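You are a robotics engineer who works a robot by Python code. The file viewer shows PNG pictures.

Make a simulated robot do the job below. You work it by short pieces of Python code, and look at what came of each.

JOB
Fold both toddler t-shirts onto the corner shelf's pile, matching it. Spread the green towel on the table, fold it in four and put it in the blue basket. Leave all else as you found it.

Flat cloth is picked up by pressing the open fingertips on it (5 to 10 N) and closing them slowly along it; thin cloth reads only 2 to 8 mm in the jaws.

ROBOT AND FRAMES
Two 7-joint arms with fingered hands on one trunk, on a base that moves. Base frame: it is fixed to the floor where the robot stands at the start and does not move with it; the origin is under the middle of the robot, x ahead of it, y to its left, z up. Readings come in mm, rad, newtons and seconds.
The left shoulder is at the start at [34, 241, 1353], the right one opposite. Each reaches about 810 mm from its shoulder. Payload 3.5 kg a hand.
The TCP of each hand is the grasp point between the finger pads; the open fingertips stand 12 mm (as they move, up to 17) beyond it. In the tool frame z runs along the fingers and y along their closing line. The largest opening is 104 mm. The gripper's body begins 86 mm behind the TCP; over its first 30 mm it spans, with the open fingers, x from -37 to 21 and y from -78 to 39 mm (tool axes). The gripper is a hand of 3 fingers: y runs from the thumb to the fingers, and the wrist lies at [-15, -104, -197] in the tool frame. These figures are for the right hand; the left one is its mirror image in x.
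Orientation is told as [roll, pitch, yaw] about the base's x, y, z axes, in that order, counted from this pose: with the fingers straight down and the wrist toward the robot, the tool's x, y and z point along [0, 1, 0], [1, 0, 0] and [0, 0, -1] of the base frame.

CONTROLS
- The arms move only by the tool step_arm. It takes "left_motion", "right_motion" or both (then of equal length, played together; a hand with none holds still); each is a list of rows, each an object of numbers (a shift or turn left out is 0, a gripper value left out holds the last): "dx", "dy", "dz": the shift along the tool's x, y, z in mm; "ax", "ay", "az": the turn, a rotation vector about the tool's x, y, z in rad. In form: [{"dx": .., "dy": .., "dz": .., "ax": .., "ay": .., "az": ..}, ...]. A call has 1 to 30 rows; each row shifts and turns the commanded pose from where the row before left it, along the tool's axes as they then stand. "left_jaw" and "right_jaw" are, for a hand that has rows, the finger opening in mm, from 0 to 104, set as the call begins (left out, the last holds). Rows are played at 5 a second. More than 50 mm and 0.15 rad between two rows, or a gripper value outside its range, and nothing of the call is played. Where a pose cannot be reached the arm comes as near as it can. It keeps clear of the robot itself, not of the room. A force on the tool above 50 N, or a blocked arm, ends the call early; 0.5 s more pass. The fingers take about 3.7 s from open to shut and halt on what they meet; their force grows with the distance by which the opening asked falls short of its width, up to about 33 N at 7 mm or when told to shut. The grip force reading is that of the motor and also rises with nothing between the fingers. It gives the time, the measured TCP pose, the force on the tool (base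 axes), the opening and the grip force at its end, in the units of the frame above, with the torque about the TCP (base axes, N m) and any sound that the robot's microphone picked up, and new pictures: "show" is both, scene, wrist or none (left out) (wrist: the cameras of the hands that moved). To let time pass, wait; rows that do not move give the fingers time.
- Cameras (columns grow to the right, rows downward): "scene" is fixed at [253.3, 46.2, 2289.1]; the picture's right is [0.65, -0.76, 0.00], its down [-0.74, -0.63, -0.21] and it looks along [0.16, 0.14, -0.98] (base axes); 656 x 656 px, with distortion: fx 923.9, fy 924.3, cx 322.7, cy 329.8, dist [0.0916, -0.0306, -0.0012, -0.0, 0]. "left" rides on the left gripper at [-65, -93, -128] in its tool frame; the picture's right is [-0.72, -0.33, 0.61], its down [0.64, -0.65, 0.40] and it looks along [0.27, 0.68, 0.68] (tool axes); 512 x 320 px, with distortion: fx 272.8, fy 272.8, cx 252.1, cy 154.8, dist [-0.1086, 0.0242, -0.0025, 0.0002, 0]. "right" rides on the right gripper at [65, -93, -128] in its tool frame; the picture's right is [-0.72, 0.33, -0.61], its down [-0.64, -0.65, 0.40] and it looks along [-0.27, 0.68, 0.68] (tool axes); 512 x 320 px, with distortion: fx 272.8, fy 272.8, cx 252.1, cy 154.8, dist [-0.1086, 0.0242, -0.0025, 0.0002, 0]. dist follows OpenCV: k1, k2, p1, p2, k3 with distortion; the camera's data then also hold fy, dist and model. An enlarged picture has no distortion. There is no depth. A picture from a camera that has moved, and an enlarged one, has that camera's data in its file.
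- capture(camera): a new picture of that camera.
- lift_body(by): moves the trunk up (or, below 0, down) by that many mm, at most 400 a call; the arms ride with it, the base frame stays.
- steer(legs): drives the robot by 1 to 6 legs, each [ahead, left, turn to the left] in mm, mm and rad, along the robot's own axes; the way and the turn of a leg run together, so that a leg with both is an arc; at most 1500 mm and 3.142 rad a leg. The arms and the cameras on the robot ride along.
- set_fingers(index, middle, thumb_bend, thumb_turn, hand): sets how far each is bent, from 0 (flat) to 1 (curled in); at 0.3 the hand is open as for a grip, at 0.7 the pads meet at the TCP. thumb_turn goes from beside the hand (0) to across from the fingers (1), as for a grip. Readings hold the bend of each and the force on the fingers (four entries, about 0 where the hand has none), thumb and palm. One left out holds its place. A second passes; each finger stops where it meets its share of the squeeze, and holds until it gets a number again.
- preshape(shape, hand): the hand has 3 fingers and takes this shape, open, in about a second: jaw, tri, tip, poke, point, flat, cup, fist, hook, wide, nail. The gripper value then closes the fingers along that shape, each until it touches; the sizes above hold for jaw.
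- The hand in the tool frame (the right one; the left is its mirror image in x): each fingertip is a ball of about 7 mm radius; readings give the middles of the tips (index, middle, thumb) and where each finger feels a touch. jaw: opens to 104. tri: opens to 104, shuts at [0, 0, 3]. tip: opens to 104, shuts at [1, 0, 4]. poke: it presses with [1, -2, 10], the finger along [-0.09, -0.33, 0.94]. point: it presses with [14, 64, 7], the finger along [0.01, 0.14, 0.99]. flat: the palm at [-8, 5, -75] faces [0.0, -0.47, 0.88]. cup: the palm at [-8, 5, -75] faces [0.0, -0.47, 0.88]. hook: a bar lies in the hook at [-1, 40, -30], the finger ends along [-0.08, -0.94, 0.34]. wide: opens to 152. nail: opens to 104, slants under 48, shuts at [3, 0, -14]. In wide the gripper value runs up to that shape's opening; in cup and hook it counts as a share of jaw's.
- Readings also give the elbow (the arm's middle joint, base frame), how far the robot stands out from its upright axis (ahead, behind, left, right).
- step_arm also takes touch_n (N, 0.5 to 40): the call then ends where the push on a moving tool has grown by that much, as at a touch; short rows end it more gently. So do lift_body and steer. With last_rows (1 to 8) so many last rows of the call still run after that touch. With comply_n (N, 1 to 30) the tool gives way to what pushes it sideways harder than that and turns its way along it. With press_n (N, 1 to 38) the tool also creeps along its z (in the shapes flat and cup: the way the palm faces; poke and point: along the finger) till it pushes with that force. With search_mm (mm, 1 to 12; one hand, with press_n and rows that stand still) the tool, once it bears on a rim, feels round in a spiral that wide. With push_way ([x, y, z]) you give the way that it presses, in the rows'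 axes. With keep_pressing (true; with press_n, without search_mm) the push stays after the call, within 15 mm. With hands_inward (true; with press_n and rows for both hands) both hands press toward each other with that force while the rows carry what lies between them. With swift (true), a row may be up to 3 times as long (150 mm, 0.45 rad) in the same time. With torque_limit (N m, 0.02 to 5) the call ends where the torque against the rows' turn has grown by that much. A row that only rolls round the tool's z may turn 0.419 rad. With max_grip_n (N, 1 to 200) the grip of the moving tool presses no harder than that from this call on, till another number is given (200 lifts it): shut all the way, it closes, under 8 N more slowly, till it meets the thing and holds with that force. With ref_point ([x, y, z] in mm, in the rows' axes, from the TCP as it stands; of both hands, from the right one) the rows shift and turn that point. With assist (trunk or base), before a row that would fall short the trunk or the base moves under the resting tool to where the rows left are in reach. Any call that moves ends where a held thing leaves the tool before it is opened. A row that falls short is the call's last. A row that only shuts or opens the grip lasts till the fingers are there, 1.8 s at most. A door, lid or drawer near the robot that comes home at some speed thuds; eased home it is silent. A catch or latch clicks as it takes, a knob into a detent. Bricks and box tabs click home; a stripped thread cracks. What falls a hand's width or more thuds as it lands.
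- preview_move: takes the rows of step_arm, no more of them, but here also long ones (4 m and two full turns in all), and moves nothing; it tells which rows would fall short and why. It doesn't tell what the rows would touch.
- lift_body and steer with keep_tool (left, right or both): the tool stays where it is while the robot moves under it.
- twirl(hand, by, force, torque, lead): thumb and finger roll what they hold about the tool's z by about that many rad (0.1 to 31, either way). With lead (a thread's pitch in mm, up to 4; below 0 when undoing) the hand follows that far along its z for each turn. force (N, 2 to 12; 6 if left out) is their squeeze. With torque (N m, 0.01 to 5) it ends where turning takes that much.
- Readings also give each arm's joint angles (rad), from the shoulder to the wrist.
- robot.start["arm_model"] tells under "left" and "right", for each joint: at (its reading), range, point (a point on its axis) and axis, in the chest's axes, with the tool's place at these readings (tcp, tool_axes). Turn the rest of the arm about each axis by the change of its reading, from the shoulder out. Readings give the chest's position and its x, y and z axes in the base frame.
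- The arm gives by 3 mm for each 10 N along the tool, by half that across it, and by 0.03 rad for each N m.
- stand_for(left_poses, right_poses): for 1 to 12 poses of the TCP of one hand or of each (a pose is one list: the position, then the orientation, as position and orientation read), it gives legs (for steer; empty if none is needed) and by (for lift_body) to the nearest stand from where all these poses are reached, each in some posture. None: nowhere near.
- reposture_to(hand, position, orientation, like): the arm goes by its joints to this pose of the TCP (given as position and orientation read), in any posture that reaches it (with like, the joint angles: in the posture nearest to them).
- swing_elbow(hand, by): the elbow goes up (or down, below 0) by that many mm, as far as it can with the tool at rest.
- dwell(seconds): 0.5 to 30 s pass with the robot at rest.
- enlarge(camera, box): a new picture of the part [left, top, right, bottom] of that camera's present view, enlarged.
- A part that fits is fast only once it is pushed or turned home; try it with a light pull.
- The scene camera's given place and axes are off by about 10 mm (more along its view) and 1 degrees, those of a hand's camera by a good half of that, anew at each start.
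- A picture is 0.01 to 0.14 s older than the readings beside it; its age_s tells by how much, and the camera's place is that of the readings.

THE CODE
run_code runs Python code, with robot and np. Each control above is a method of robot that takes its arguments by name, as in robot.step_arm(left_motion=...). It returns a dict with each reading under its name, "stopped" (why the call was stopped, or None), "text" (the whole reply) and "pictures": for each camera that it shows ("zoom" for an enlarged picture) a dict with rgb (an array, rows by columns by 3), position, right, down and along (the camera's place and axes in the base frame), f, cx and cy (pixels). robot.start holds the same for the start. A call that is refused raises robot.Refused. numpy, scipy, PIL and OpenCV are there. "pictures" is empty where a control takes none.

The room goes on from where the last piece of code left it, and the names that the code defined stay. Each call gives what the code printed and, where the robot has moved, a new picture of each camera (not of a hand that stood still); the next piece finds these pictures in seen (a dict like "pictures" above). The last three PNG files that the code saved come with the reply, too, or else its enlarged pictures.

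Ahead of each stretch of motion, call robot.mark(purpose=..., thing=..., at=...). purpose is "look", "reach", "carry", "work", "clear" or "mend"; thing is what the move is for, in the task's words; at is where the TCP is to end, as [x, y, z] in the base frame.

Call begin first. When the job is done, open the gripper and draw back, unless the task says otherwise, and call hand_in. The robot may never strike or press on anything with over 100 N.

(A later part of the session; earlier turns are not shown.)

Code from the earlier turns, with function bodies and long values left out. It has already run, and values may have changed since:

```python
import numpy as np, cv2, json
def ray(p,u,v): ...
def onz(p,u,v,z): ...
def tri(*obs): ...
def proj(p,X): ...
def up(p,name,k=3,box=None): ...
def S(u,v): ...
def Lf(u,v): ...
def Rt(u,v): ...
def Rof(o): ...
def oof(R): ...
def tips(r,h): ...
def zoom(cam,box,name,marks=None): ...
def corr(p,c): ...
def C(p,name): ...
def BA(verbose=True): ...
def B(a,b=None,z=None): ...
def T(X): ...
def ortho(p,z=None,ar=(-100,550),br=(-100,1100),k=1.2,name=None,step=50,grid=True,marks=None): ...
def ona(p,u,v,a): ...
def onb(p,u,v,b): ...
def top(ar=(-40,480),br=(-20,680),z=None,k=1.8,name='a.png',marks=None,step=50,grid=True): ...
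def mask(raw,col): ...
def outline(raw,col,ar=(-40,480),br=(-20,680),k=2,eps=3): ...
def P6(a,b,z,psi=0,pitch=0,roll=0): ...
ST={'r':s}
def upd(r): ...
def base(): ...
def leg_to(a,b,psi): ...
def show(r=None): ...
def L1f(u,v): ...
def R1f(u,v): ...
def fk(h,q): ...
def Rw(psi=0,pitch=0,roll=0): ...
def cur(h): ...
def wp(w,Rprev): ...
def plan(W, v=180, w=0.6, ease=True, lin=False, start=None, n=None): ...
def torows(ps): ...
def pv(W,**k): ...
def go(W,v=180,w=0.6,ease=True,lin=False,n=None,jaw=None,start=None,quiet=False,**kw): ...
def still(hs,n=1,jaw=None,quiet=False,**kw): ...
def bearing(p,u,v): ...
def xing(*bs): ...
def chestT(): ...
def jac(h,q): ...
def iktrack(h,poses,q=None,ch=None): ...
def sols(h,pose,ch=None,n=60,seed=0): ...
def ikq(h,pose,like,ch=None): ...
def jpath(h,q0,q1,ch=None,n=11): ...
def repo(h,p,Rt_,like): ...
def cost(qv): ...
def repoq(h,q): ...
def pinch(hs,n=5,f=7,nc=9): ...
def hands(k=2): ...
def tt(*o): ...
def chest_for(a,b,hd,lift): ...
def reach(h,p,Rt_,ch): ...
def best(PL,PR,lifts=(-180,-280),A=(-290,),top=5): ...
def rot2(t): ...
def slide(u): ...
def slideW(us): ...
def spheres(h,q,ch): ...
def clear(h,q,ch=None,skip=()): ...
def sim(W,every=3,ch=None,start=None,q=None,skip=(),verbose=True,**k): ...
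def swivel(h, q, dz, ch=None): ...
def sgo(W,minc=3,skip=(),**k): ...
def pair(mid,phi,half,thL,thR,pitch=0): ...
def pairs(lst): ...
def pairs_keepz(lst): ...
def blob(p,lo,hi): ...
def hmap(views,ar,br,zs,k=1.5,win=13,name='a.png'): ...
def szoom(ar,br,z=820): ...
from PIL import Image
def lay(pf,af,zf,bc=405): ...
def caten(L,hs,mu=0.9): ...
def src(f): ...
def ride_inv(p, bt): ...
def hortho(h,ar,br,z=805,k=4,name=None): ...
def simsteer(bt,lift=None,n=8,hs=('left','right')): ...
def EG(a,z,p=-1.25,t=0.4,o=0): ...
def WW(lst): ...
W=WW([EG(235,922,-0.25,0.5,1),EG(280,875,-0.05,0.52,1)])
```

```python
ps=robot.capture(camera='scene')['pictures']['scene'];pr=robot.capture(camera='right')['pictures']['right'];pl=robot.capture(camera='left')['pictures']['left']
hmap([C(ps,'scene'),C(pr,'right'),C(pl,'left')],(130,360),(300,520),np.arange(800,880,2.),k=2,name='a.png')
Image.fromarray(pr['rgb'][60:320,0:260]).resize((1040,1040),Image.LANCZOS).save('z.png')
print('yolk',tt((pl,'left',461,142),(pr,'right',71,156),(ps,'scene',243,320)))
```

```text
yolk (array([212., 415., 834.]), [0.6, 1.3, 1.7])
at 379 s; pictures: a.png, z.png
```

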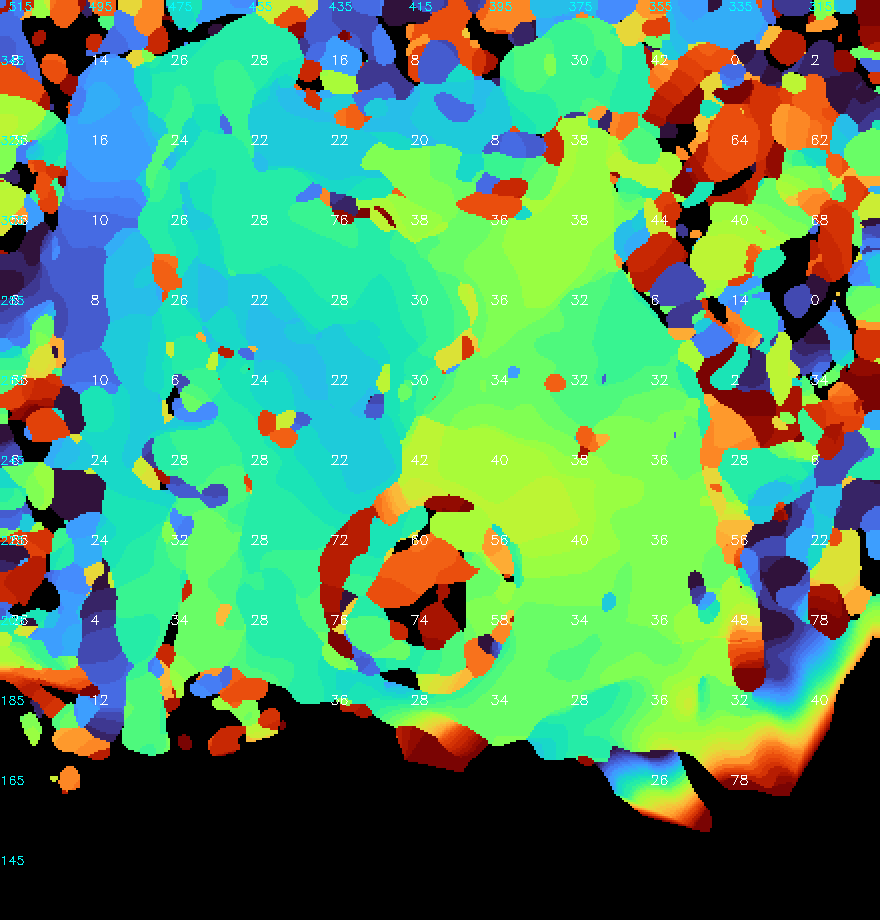

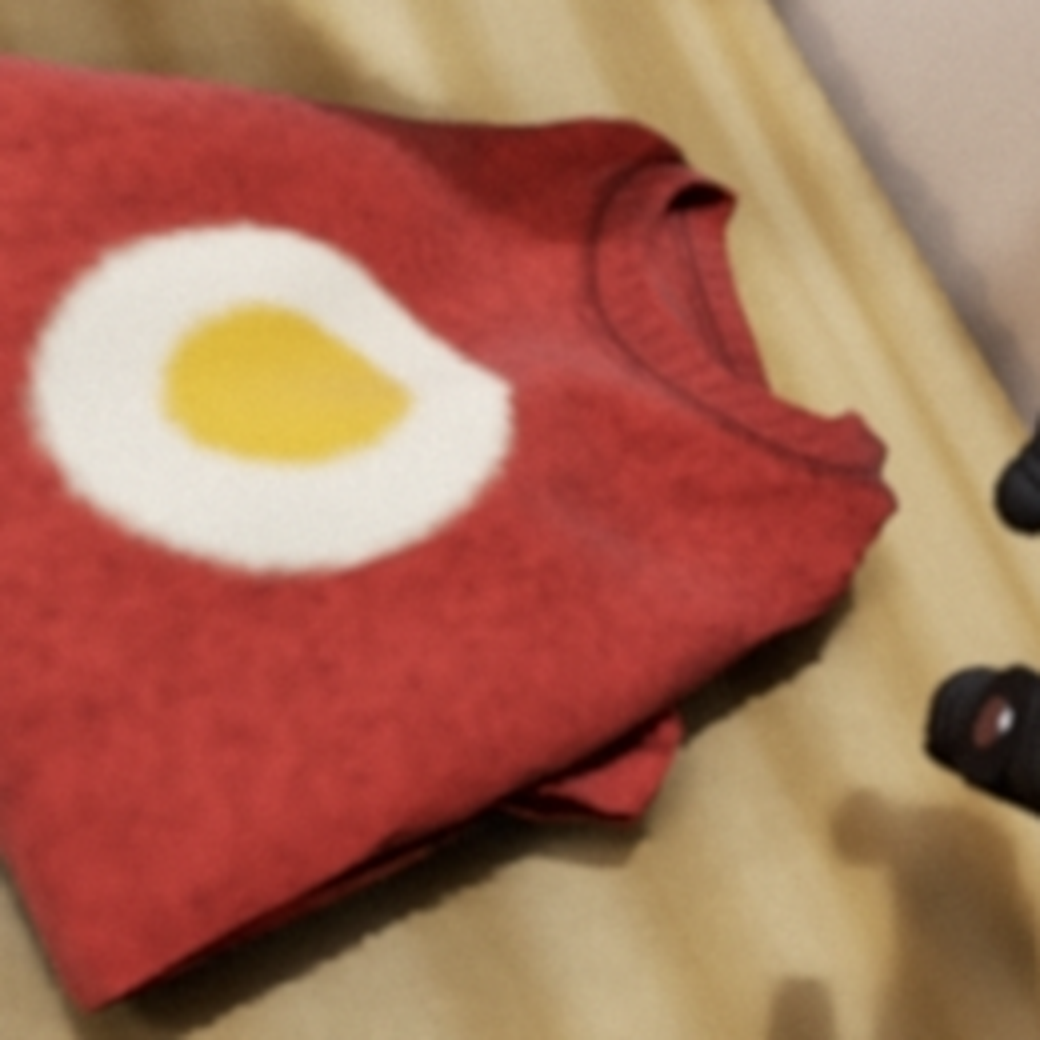

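```python
robot.mark(purpose='work',thing='red t-shirt (slide to the edge)',at=list(B(52,415,825)))
sgo({'left':[(250,485,885,-0.5,-0.05,0),(240,466,845,-0.48,0,0)],'right':[(250,350,888,0.5,-0.05,0),(240,368,852,0.48,0,0)]},v=110,left_jaw=50,right_jaw=50,quiet=True)
r=still(['left','right'],n=6,press_n=5.5)
zl,zr=cur('left')[0][2],cur('right')[0][2]
W={'left':[(52,470,zl,-0.48,0,0)],'right':[(52,372,zr,0.48,0,0)]}
sim(W,every=50,v=70); pv(W,v=70)
raw=top((50,400),(250,600),z=825,k=2.4,name='a.png')
hands()
```

```text
left min clearance (8, 'elbow', 'basket') row 4 of 5 max err 0 end q [ 0.78  0.22 -0.72  1.63  0.41 -1.34  0.29] elb [-46. 704. 958.]
right min clearance (92, 'elbow', 'curtain') row 0 of 5 max err 0 end q [ 0.8   0.22 -0.72  1.64  0.43 -1.36  0.29] elb [-43. 129. 961.]
t 382.3 stop: None base [-313.866  416.898   -0.001] chest [-262.  418. 1187.]
  left [239.6 466.1 832.8] rpy [ 0.003  0.002 -0.485] F [-0.5  1.2  0.4] gap 47.5 grip 0.1 elb [-50. 704. 955.] q [ 0.77  0.22 -0.72  1.6   0.4  -1.31  0.28]
  right [240.3 367.8 835.9] rpy [ 0.005 -0.009  0.486] F [ 1.2  0.3 -0.5] gap 48.2 grip 0.0 elb [-50. 128. 956.] q [ 0.77  0.22 -0.72  1.61  0.42 -1.3   0.28]
left min clearance (-1, 'fore', 'basket') row 5 of 15 max err 0 end q [ 0.37  0.38 -0.85  2.31  0.14 -1.56  0.53] elb [-158.  751.  909.]
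   0 [240. 466. 833.] elb [-50. 704. 955.] q [ 0.77  0.22 -0.72  1.6   0.41 -1.31  0.28] err 0 0.0 (7, 'elbow', 'basket')
   15 [ 52. 470. 833.] elb [-158.  751.  909.] q [ 0.37  0.38 -0.85  2.31  0.14 -1.56  0.53] err 0 0.0 (56, 'fore', 'basket')
right min clearance (90, 'elbow', 'table') row 4 of 15 max err 0 end q [ 0.39  0.36 -0.87  2.3   0.13 -1.58  0.54] elb [-153.   90.  908.]
   0 [240. 368. 836.] elb [-50. 128. 955.] q [ 0.77  0.22 -0.72  1.61  0.42 -1.3   0.28] err 0 0.0 (95, 'elbow', 'table')
   15 [ 52. 372. 836.] elb [-153.   90.  908.] q [ 0.39  0.36 -0.87  2.3   0.13 -1.58  0.54] err 0 0.0 (102, 'hand', 'table')
15 rows: every row is in reach
left fingertips at the last pose, as now bent (base frame): [[301.0, 385.0, 829.0], [304.0, 402.0, 829.0], [238.0, 401.0, 830.0]]
right fingertips at the last pose, as now bent (base frame): [[319.0, 332.0, 832.0], [332.0, 320.0, 832.0], [279.0, 281.0, 834.0]]
at 382 s; pictures: scene, right, left, a.png, h.png
```

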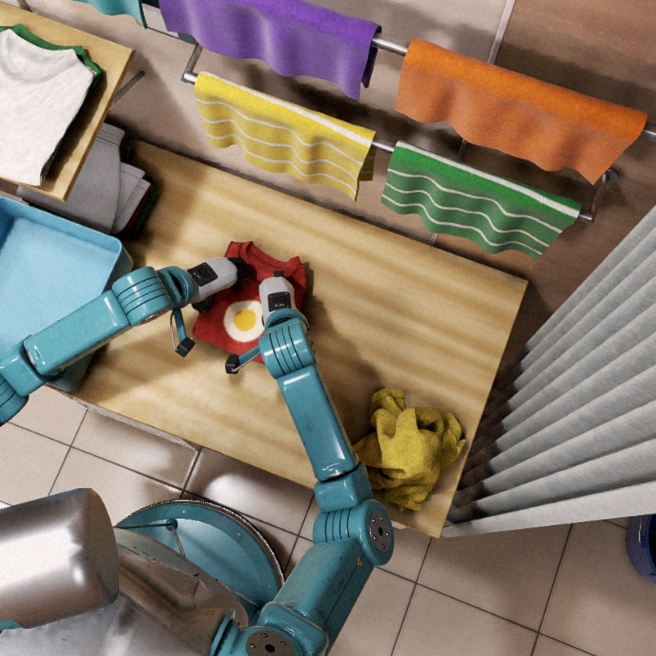

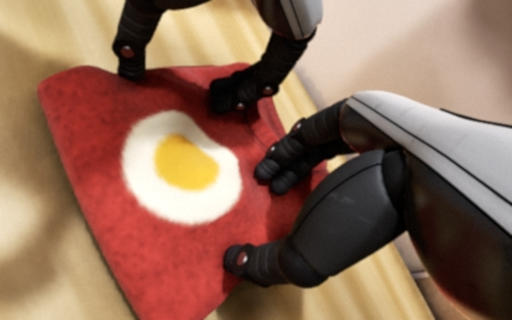

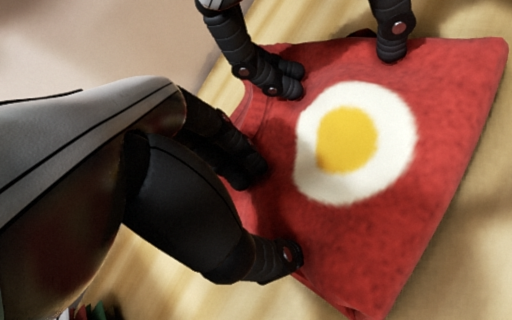

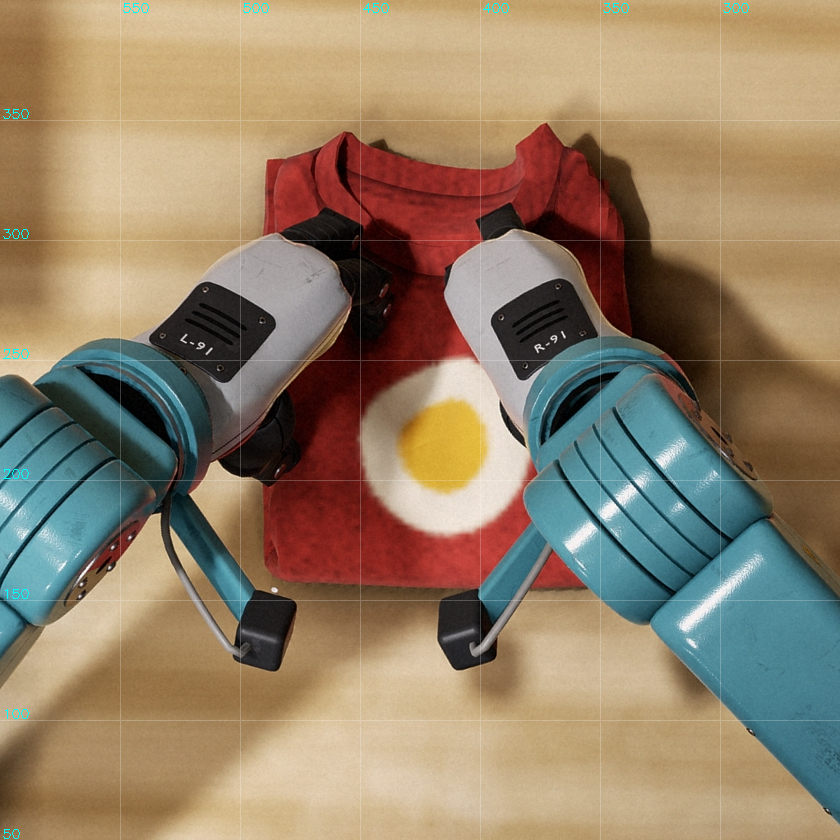

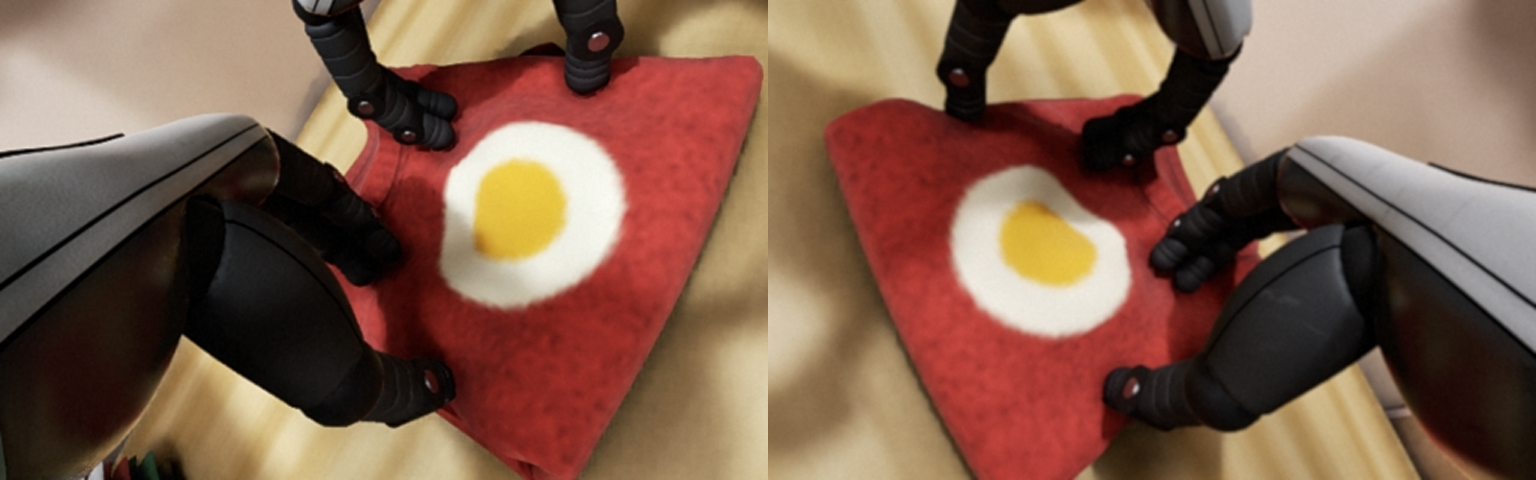

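```python
upd(robot.swing_elbow(hand='left',by=40));show()
def press(hs,f=5.5,n=6,maxit=4):
    r=still(hs,n=n,press_n=f,quiet=True)
    for i in range(maxit):
        if r['stopped'] or all(r[h+'_ft_force'][2]>0.65*f for h in hs): break
        r=still(hs,n=3,press_n=f,quiet=True)
    print('pressed',[(round(r[h+'_position'][2],1),r[h+'_ft_force'][2]) for h in hs]); return r
sgo({'left':[(240,466,822,-0.48,0,0)],'right':[(240,368,826,0.48,0,0)]},v=50,quiet=True,press_n=5.5)
press(['left','right'],n=3)
zl,zr=cur('left')[0][2],cur('right')[0][2]
W={'left':[(140,468,zl,-0.48,0,0)],'right':[(140,370,zr,0.48,0,0)]}
sgo(W,v=70,press_n=5.5)
raw=top((0,350),(250,600),z=825,k=2.4,name='a.png')
hands()
```

```text
t 383.5 stop: None base [-313.866  416.898   -0.001] chest [-262.  417. 1186.]
  left [239.4 465.8 832.6] rpy [ 0.003  0.002 -0.485] F [-0.6  0.6  0.6] gap 47.5 grip 0.1 elb [-23. 740. 990.] q [ 0.94  0.35 -0.99  1.61  0.55 -1.21  0.49]
  right [240.3 368.2 836.2] rpy [ 0.005 -0.009  0.486] F [ 1.4  0.  -0.3] gap 48.2 grip 0.1 elb [-50. 128. 955.] q [ 0.77  0.22 -0.72  1.62  0.42 -1.31  0.28]
left min clearance (24, 'elbow', 'basket') row 3 of 3 max err 0 end q [ 0.92  0.35 -1.    1.59  0.53 -1.18  0.49] elb [-26. 739. 987.]
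right min clearance (92, 'hand', 'table') row 3 of 3 max err 0 end q [ 0.76  0.22 -0.73  1.59  0.4  -1.29  0.28] elb [-51. 130. 953.]
pressed [(818.3, 5.4), (821.4, 4.7)]
left min clearance (14, 'fore', 'basket') row 8 of 9 max err 0 end q [ 0.74  0.47 -1.03  1.99  0.38 -1.33  0.68] elb [-72. 773. 961.]
right min clearance (87, 'hand', 'table') row 0 of 9 max err 0 end q [ 0.54  0.31 -0.78  1.99  0.27 -1.43  0.43] elb [-110.  104.  921.]
t 388.3 stop: None base [-313.866  416.898   -0.001] chest [-262.  418. 1186.]
  left [141.9 467.6 817.8] rpy [-0.002 -0.007 -0.48 ] F [3.5 0.5 5.3] gap 49.8 grip 0.1 elb [-74. 772. 958.] q [ 0.73  0.47 -1.02  1.99  0.37 -1.33  0.67]
  right [141.9 369.5 820. ] rpy [-0.002 -0.002  0.48 ] F [3.8 1.  5.4] gap 39.6 grip 0.5 elb [-110.  104.  921.] q [ 0.54  0.31 -0.78  1.99  0.27 -1.42  0.42]
at 389 s; pictures: scene, right, left, a.png, h.png
```

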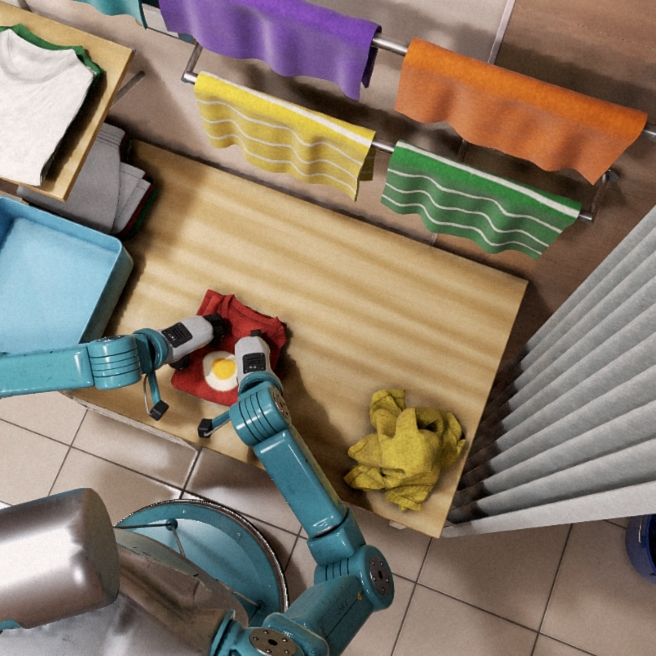

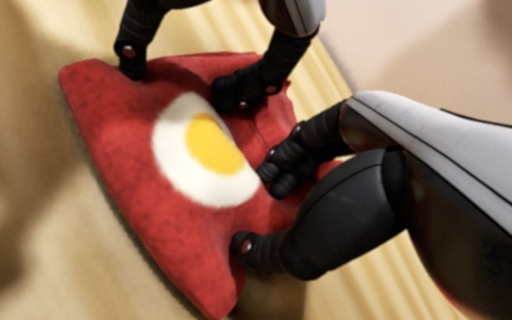

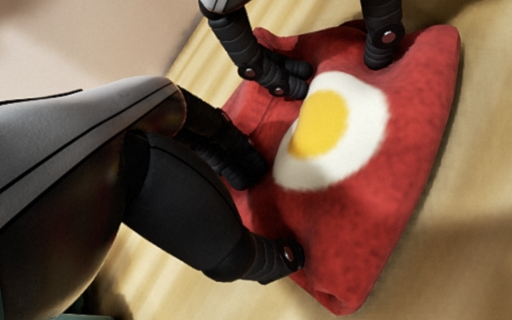

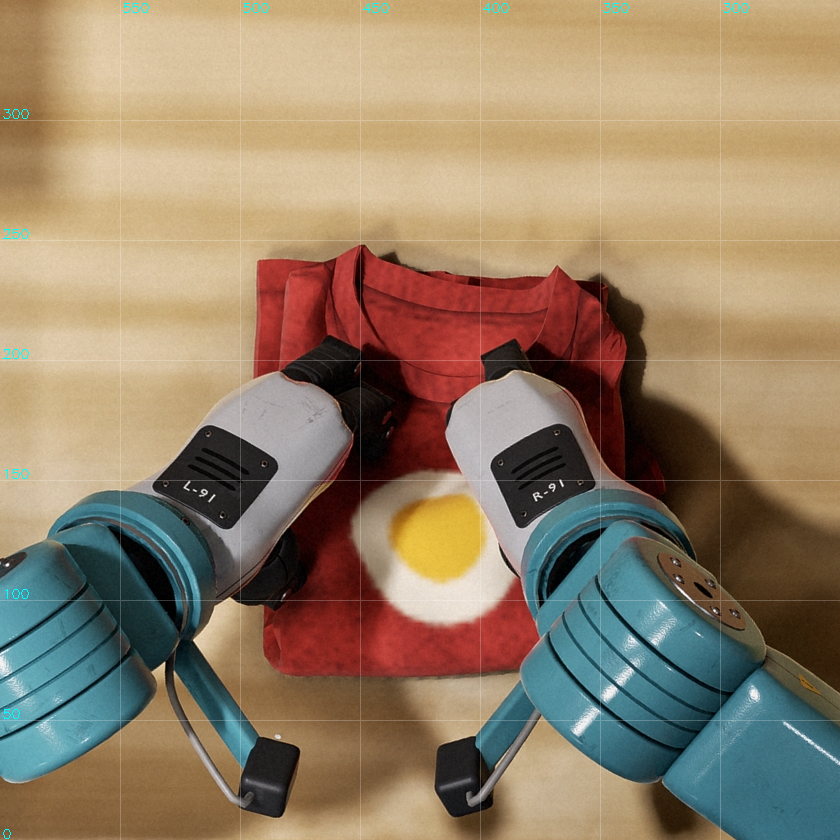

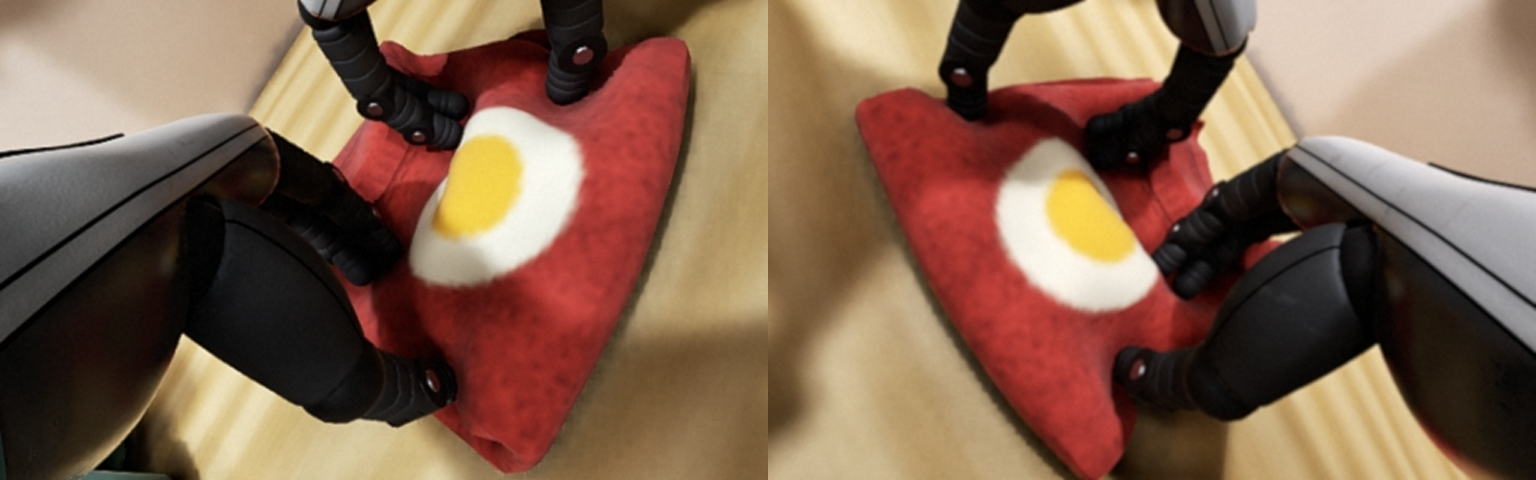

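```python
zl,zr=cur('left')[0][2],cur('right')[0][2]
sgo({'left':[(42,466,zl,-0.48,0,0)],'right':[(42,368,zr,0.48,0,0)]},v=70,press_n=5)
robot.mark(purpose='reach',thing='red t-shirt (folded edge)',at=list(B(-12,415,815)))
sgo({'left':[(44,468,850,-0.48,0,0),(55,475,880,-0.48,-0.2,0)],'right':[(44,366,850,0.48,0,0),(55,358,880,0.48,-0.2,0)]},v=120,quiet=True)
upd(robot.steer(legs=[leg_to(-418,417,0)]));show()
raw=top((-80,250),(250,600),z=825,k=2.4,name='a.png')
hands()
```

```text
left min clearance (12, 'fore', 'basket') row 0 of 9 max err 0 end q [ 0.57  0.52 -1.12  2.3   0.17 -1.49  0.81] elb [-118.  786.  938.]
right min clearance (86, 'hand', 'table') row 0 of 9 max err 0 end q [ 0.33  0.39 -0.87  2.3   0.09 -1.53  0.53] elb [-171.   84.  904.]
t 391.1 stop: None base [-313.866  416.898   -0.001] chest [-262.  417. 1186.]
  left [ 42.  466.  818.4] rpy [-0.     0.002 -0.476] F [ 2.1 -0.2  5.4] gap 49.7 grip 0.0 elb [-120.  784.  937.] q [ 0.56  0.52 -1.11  2.3   0.17 -1.5   0.8 ]
  right [ 41.4 368.  820.3] rpy [-0.002  0.     0.482] F [ 3.7 -0.   4.5] gap 39.5 grip 0.5 elb [-172.   85.  903.] q [ 0.32  0.38 -0.87  2.31  0.09 -1.54  0.52]
left min clearance (41, 'fore', 'basket') row 0 of 4 max err 0 end q [ 0.56  0.6  -1.06  2.48  0.09 -1.47  0.82] elb [-122.  807.  948.]
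right min clearance (86, 'hand', 'table') row 0 of 4 max err 0 end q [ 0.32  0.45 -0.81  2.48  0.05 -1.48  0.53] elb [-174.   65.  910.]
t 394.0 stop: None base [-417.331  415.121   -0.001] chest [-365.  418. 1186.]
  left [-49.5 475.6 877.7] rpy [-0.    -0.19  -0.487] F [-1.6  0.5  0. ] gap 49.6 grip 0.1 elb [-227.  806.  947.] q [ 0.55  0.6  -1.05  2.47  0.1  -1.47  0.8 ]
  right [-49.9 357.8 877.4] rpy [ 0.002 -0.187  0.482] F [ 1.1  1.1 -0.5] gap 47.6 grip 0.1 elb [-278.   66.  910.] q [ 0.31  0.44 -0.81  2.48  0.06 -1.49  0.53]
at 394 s; pictures: scene, right, left, a.png, h.png
```

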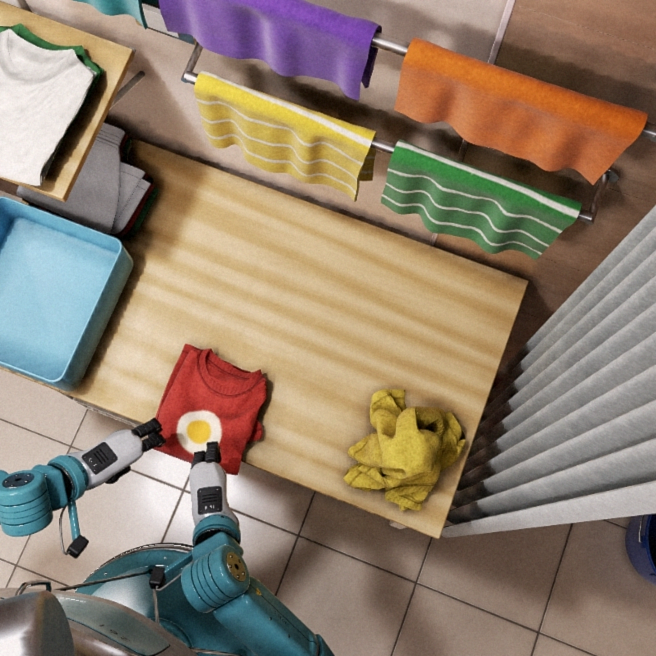

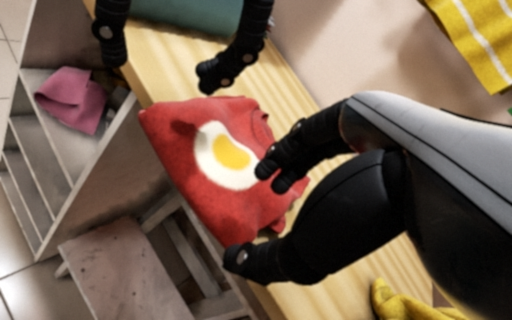

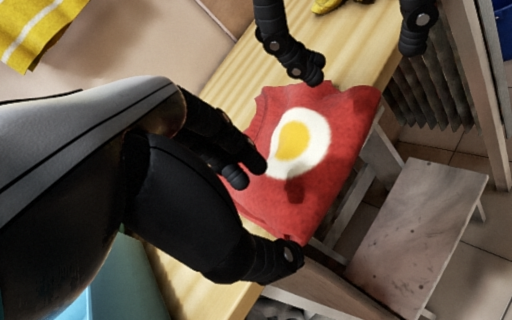

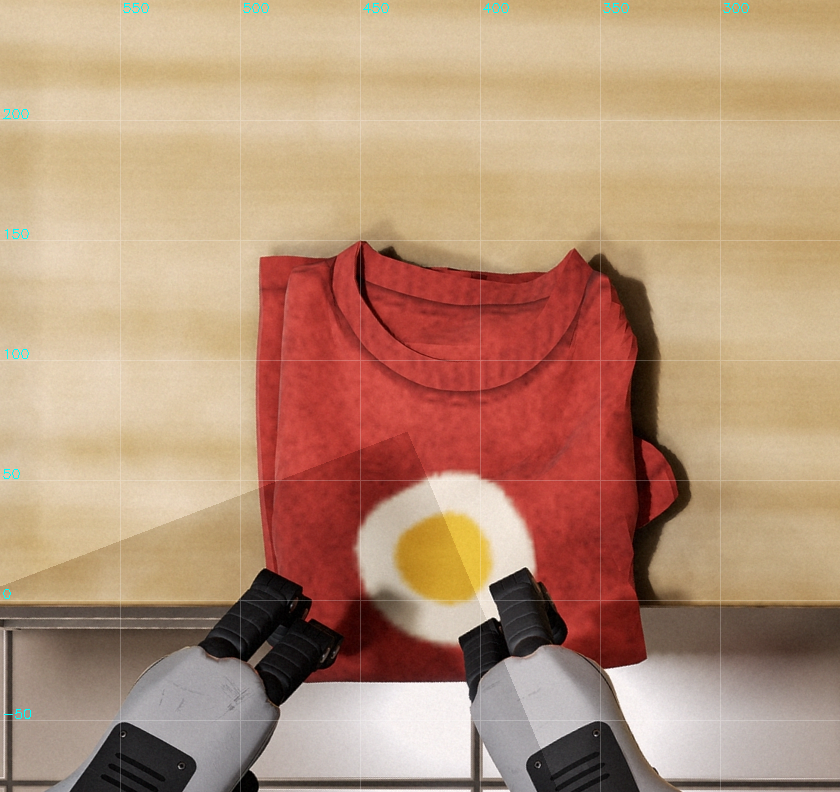

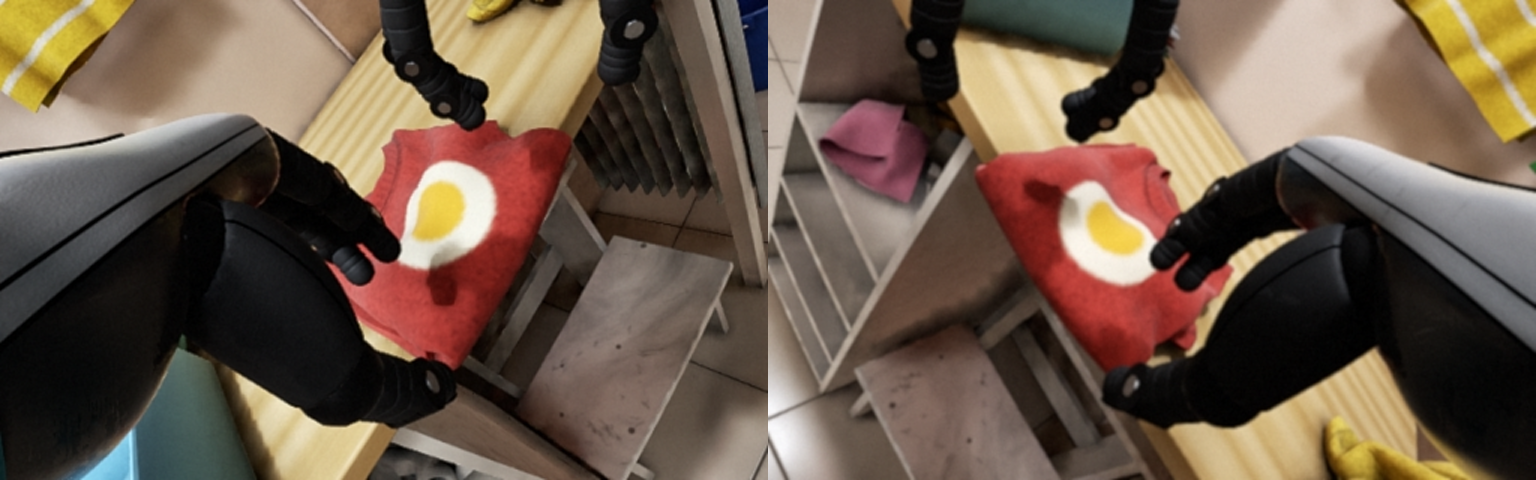

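```python
ps=robot.capture(camera='scene')['pictures']['scene']
z=robot.enlarge(camera='scene',box=[0,10,200,210])['pictures']['zoom']
ortho(C(z,'scene'),z=1170,ar=(190,470),br=(620,880),k=3.5,name='a.png',step=25)
try:
    ortho(C(robot.start['pictures']['scene'],'scene'),z=1170,ar=(190,470),br=(620,880),k=3.5,name='b.png',step=25)
except Exception as e: print(e)
```

```text
at 394 s; pictures: a.png, b.png
```

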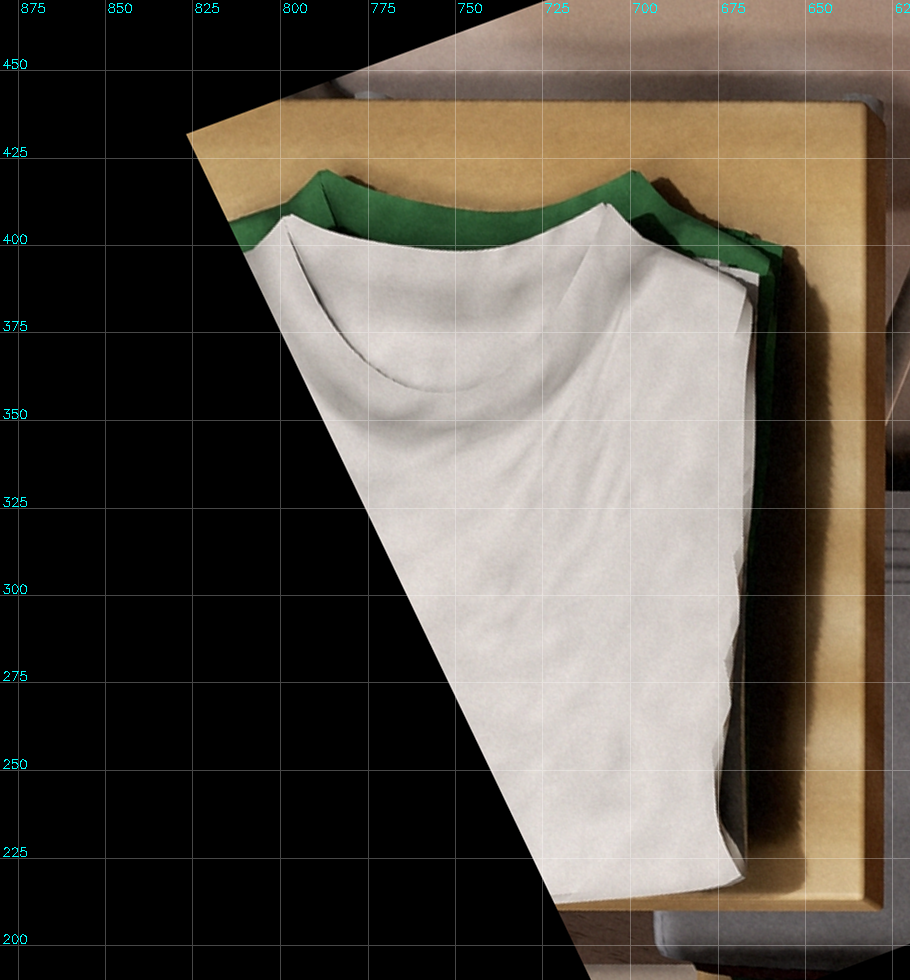

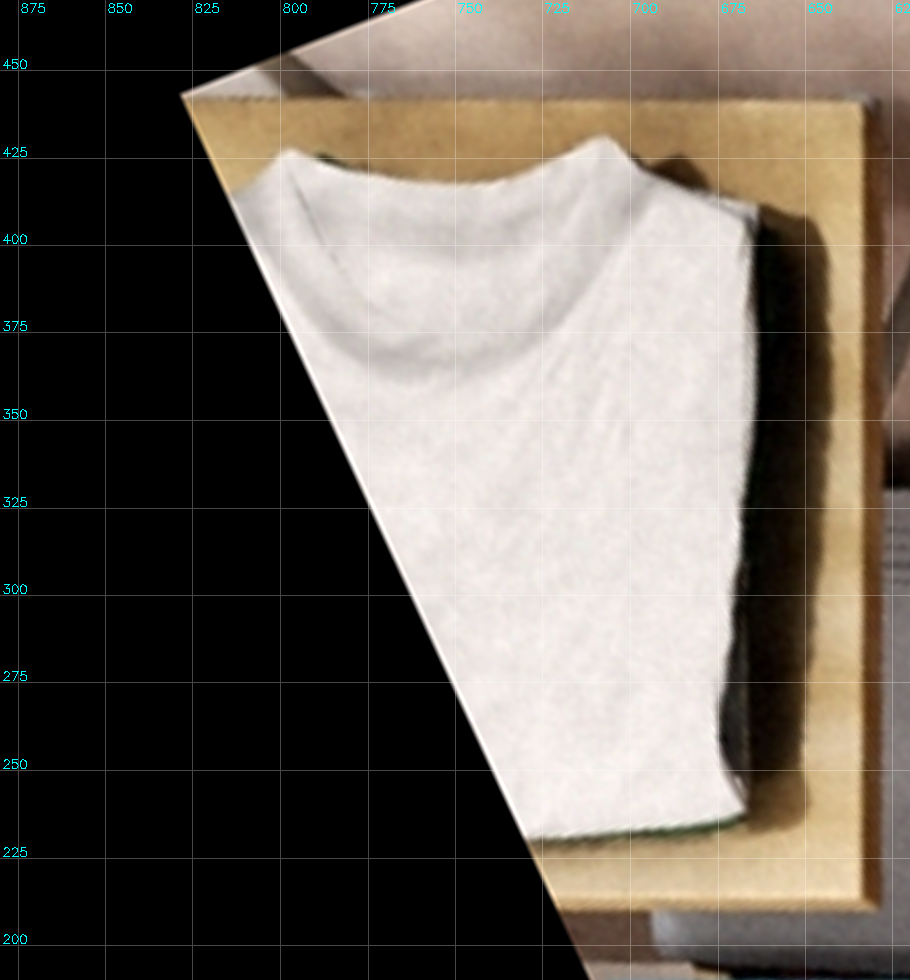

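```python
bl,br_=465,359
sgo(WW([EG(-62,860,-0.7,0.45,8),EG(-58,815,-1.15,0.4,5),EG(-25,810,o=2),EG(-3,812)]),v=130,left_jaw=78,right_jaw=78,quiet=True)
for h in ('left','right'): print(np.round([T(x) for x in tips(ST['r'],h)]))
sgo(WW([EG(-11,815)]),n=13,ease=False,left_jaw=0,right_jaw=0,quiet=True)
still(['left','right'],n=3,jaw=0)
for h in ('left','right'): print(np.round([T(x) for x in tips(ST['r'],h)]))
hands()
```

```text
left min clearance (54, 'thumb', 'unit') row 12 of 12 max err 0 end q [ 0.18  0.5  -1.13  1.61 -2.08 -0.97  2.36] elb [-323.  779.  906.]
right min clearance (63, 'hand', 'table') row 12 of 12 max err 0 end q [-0.3  -0.32  0.06  1.62 -0.9   0.88  0.59] elb [-443.  272.  913.]
[[ 11. 452. 854.]
 [ 18. 468. 855.]
 [-15. 470. 766.]]
[[ 12. 372. 853.]
 [ 18. 356. 853.]
 [-14. 355. 766.]]
left min clearance (54, 'thumb', 'unit') row 0 of 13 max err 0 end q [ 0.19  0.52 -1.18  1.64 -2.04 -1.01  2.33] elb [-320.  785.  909.]
right min clearance (62, 'hand', 'table') row 0 of 13 max err 0 end q [ 0.13  0.53 -1.09  1.65 -2.12 -0.96  2.38] elb [-336.   48.  909.]
t 404.9 stop: None base [-417.836  415.19    -0.001] chest [-365.  418. 1186.]
  left [-11.  465.7 814.5] rpy [ 0.    -1.253 -0.399] F [-7.5 -3.4 -0.1] gap 0.0 grip 14.8 elb [-320.  785.  909.] q [ 0.2   0.52 -1.18  1.64 -2.05 -1.01  2.33]
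  right [-10.4 359.7 816.4] rpy [-0.003 -1.25   0.402] F [2.2 0.3 3.1] gap 0.0 grip 33.1 elb [-336.   48.  909.] q [ 0.13  0.52 -1.09  1.66 -2.11 -0.95  2.37]
[[ -8. 456. 816.]
 [ -0. 473. 816.]
 [-11. 465. 799.]]
[[ -8. 368. 817.]
 [ -1. 351. 816.]
 [-14. 359. 799.]]
at 405 s; pictures: scene, right, left, h.png
```

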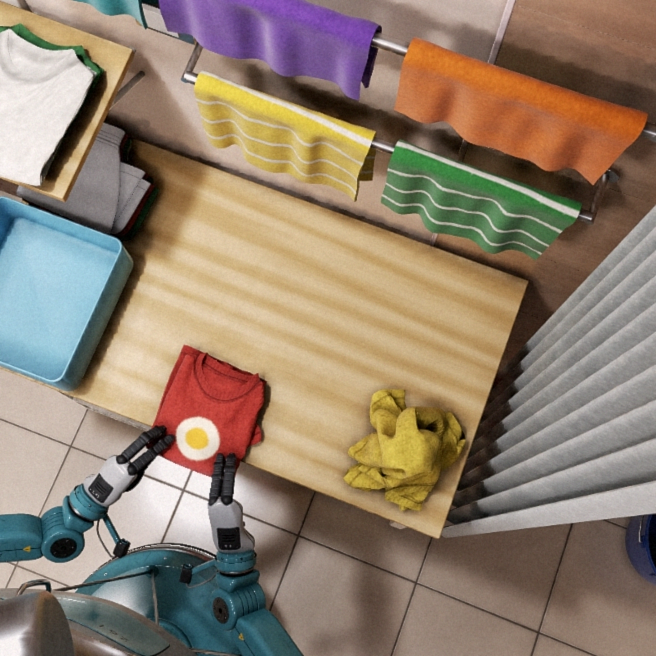

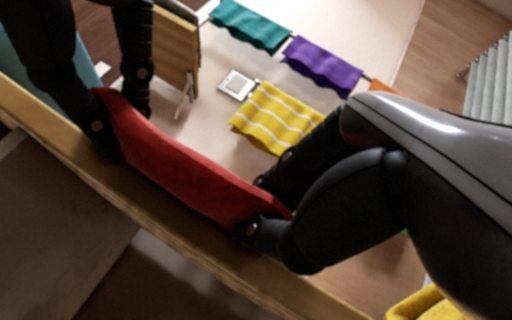

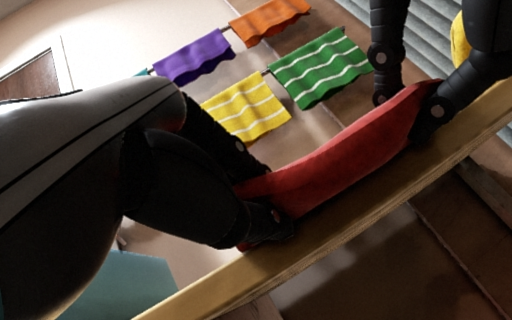

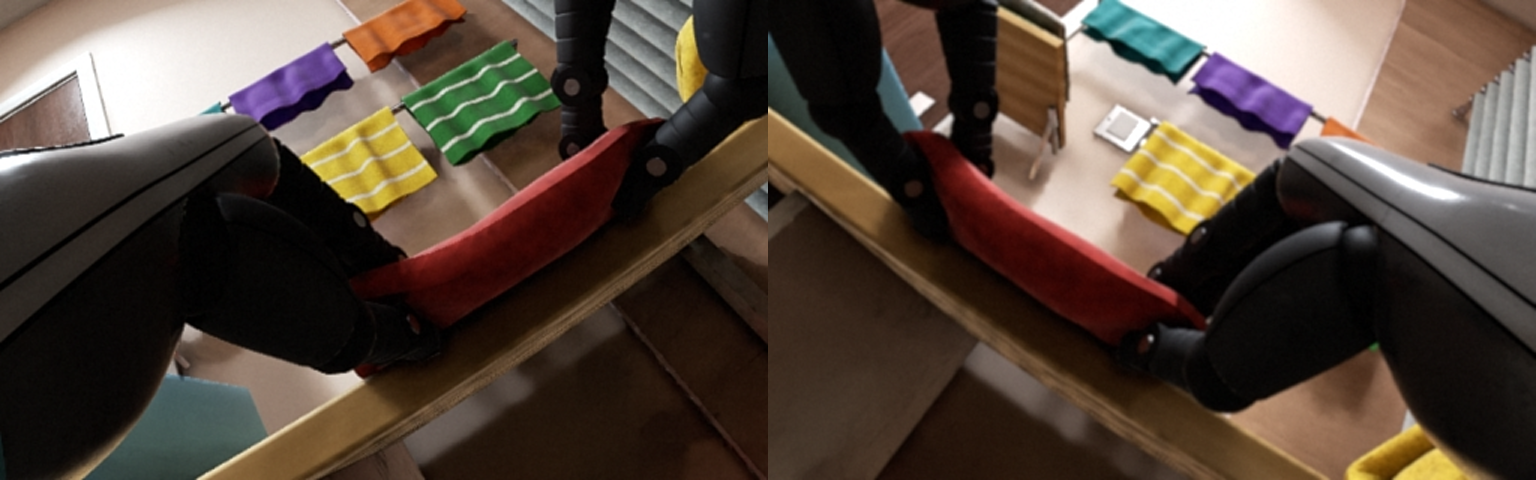

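```python
print([j['range'] for j in robot.start['arm_model']['left']['joints']] if 'joints' in robot.start['arm_model']['left'] else robot.start['arm_model']['left'])
W=WW([EG(10,870,-1.2),EG(70,950,-1.2),EG(110,1030,-1.25)])
sim(W,every=3);pv(W);
```

```text
{'at': [0.83479, 1.25, -0.11432, 2.15164, 1.3254, -1.77867, 0.599], 'range': [[-1.15192, 2.96706], [-0.40143, 2.56563], [-2.56563, 2.56563], [0.03491, 2.51327], [-2.86234, 2.86234], [-2.00713, 2.00713], [-3.00197, 3.00197]], 'point': [[20.0, 173.5, 0.0], [20.0, 240.5, 0.0], [41.1, 326.4, -19.2], [112.0, 525.7, -44.8], [173.6, 498.8, 20.4], [267.5, 394.6, 147.4], [302.3, 394.6, 104.8]], 'axis': [[0.0, -1.0, 0.0], [0.6713, 0.0, 0.7412], [-0.2337, -0.949, 0.2117], [0.6222, -0.3133, -0.7175], [-0.4964, 0.5509, -0.6709], [-0.4361, -0.8265, -0.356], [-0.632, -0.0003, 0.775]], 'slides': [False, False, False, False, False, False, False], 'tcp': [379.5, 379.5, -45.7], 'tool_axes': [[-0.001, 1.0, -0.0004], [0.9993, 0.0011, 0.0383], [0.0383, -0.0004, -0.9993]]}
left min clearance (62, 'thumb', 'unit') row 0 of 8 max err 0 end q [ 0.46  0.52 -0.84  2.12 -1.08 -0.59  1.49] elb [-243.  788.  929.]
   0 [-11. 466. 814.] elb [-320.  785.  909.] q [ 0.2   0.52 -1.18  1.64 -2.05 -1.01  2.33] err 0 0.0 (62, 'thumb', 'unit')
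   3 [ 26. 465. 894.] elb [-316.  801.  917.] q [ 0.2   0.57 -1.02  1.96 -1.75 -0.74  2.01] err 0 0.0 (88, 'thumb', 'unit')
   6 [ 88. 465. 981.] elb [-275.  789.  919.] q [ 0.34  0.52 -0.86  2.08 -1.31 -0.58  1.65] err 0 0.0 (76, 'wrist', 'basket')
   8 [ 110.  465. 1030.] elb [-243.  788.  929.] q [ 0.46  0.52 -0.84  2.12 -1.08 -0.59  1.49] err 0 0.0 (82, 'wrist', 'basket')
right min clearance (71, 'hand', 'table') row 0 of 8 max err 0 end q [ 0.38  0.49 -0.73  2.13 -1.05 -0.5   1.43] elb [-261.   53.  920.]
   0 [-10. 360. 816.] elb [-336.   48.  909.] q [ 0.13  0.52 -1.09  1.66 -2.12 -0.95  2.38] err 0 0.0 (71, 'hand', 'table')
   3 [ 26. 359. 894.] elb [-336.   36.  915.] q [ 0.12  0.56 -0.91  1.97 -1.83 -0.66  2.07] err 0 0.0 (97, 'hand', 'table')
   6 [ 88. 359. 981.] elb [-298.   56.  909.] q [ 0.24  0.47 -0.73  2.09 -1.32 -0.45  1.62] err 0 0.0 (125, 'wrist', 'table')
   8 [ 110.  359. 1030.] elb [-261.   53.  920.] q [ 0.38  0.49 -0.73  2.13 -1.05 -0.5   1.43] err 0 0.0 (150, 'wrist', 'table')
8 rows: every row is in reach
left fingertips at the last pose, as now bent (base frame): [[333.0, 403.0, 1032.0], [335.0, 422.0, 1031.0], [328.0, 410.0, 1015.0]]
right fingertips at the last pose, as now bent (base frame): [[360.0, 319.0, 1030.0], [373.0, 306.0, 1028.0], [358.0, 310.0, 1012.0]]
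at 405 s; pictures: scene
```

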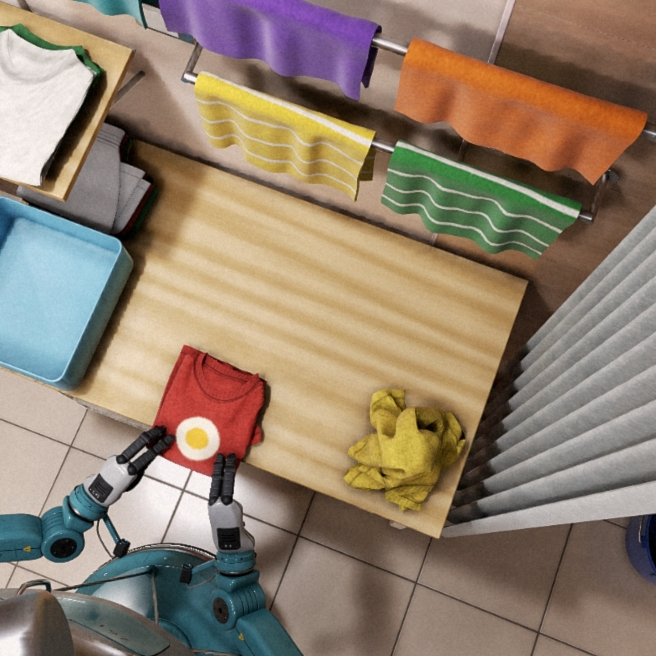

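```python
robot.mark(purpose='carry',thing='red t-shirt (to the pile)',at=list(B(245,750,1205)))
sgo(W,v=110)
ps=robot.capture(camera='scene')['pictures']['scene']
zoom('scene',[100,260,320,480],'z.png')
hands()
```

```text
left min clearance (62, 'thumb', 'unit') row 0 of 13 max err 0 end q [ 0.47  0.52 -0.85  2.12 -1.08 -0.6   1.5 ] elb [-241.  790.  931.]
right min clearance (71, 'hand', 'table') row 0 of 13 max err 0 end q [ 0.39  0.5  -0.75  2.13 -1.06 -0.51  1.45] elb [-258.   50.  922.]
t 408.1 stop: None base [-417.836  415.19    -0.001] chest [-365.  418. 1186.]
  left [ 109.9  465.2 1030.1] rpy [ 0.012 -1.25  -0.413] F [-8.9 -4.3 -1.8] gap 0.0 grip 14.9 elb [-241.  790.  931.] q [ 0.46  0.52 -0.85  2.12 -1.08 -0.6   1.49]
  right [ 109.5  358.9 1028.8] rpy [-0.002 -1.246  0.402] F [-0.3  0.9  0.1] gap 0.0 grip 14.5 elb [-258.   49.  923.] q [ 0.39  0.5  -0.76  2.13 -1.06 -0.52  1.44]
at 409 s; pictures: scene, right, left, z.png, h.png
```

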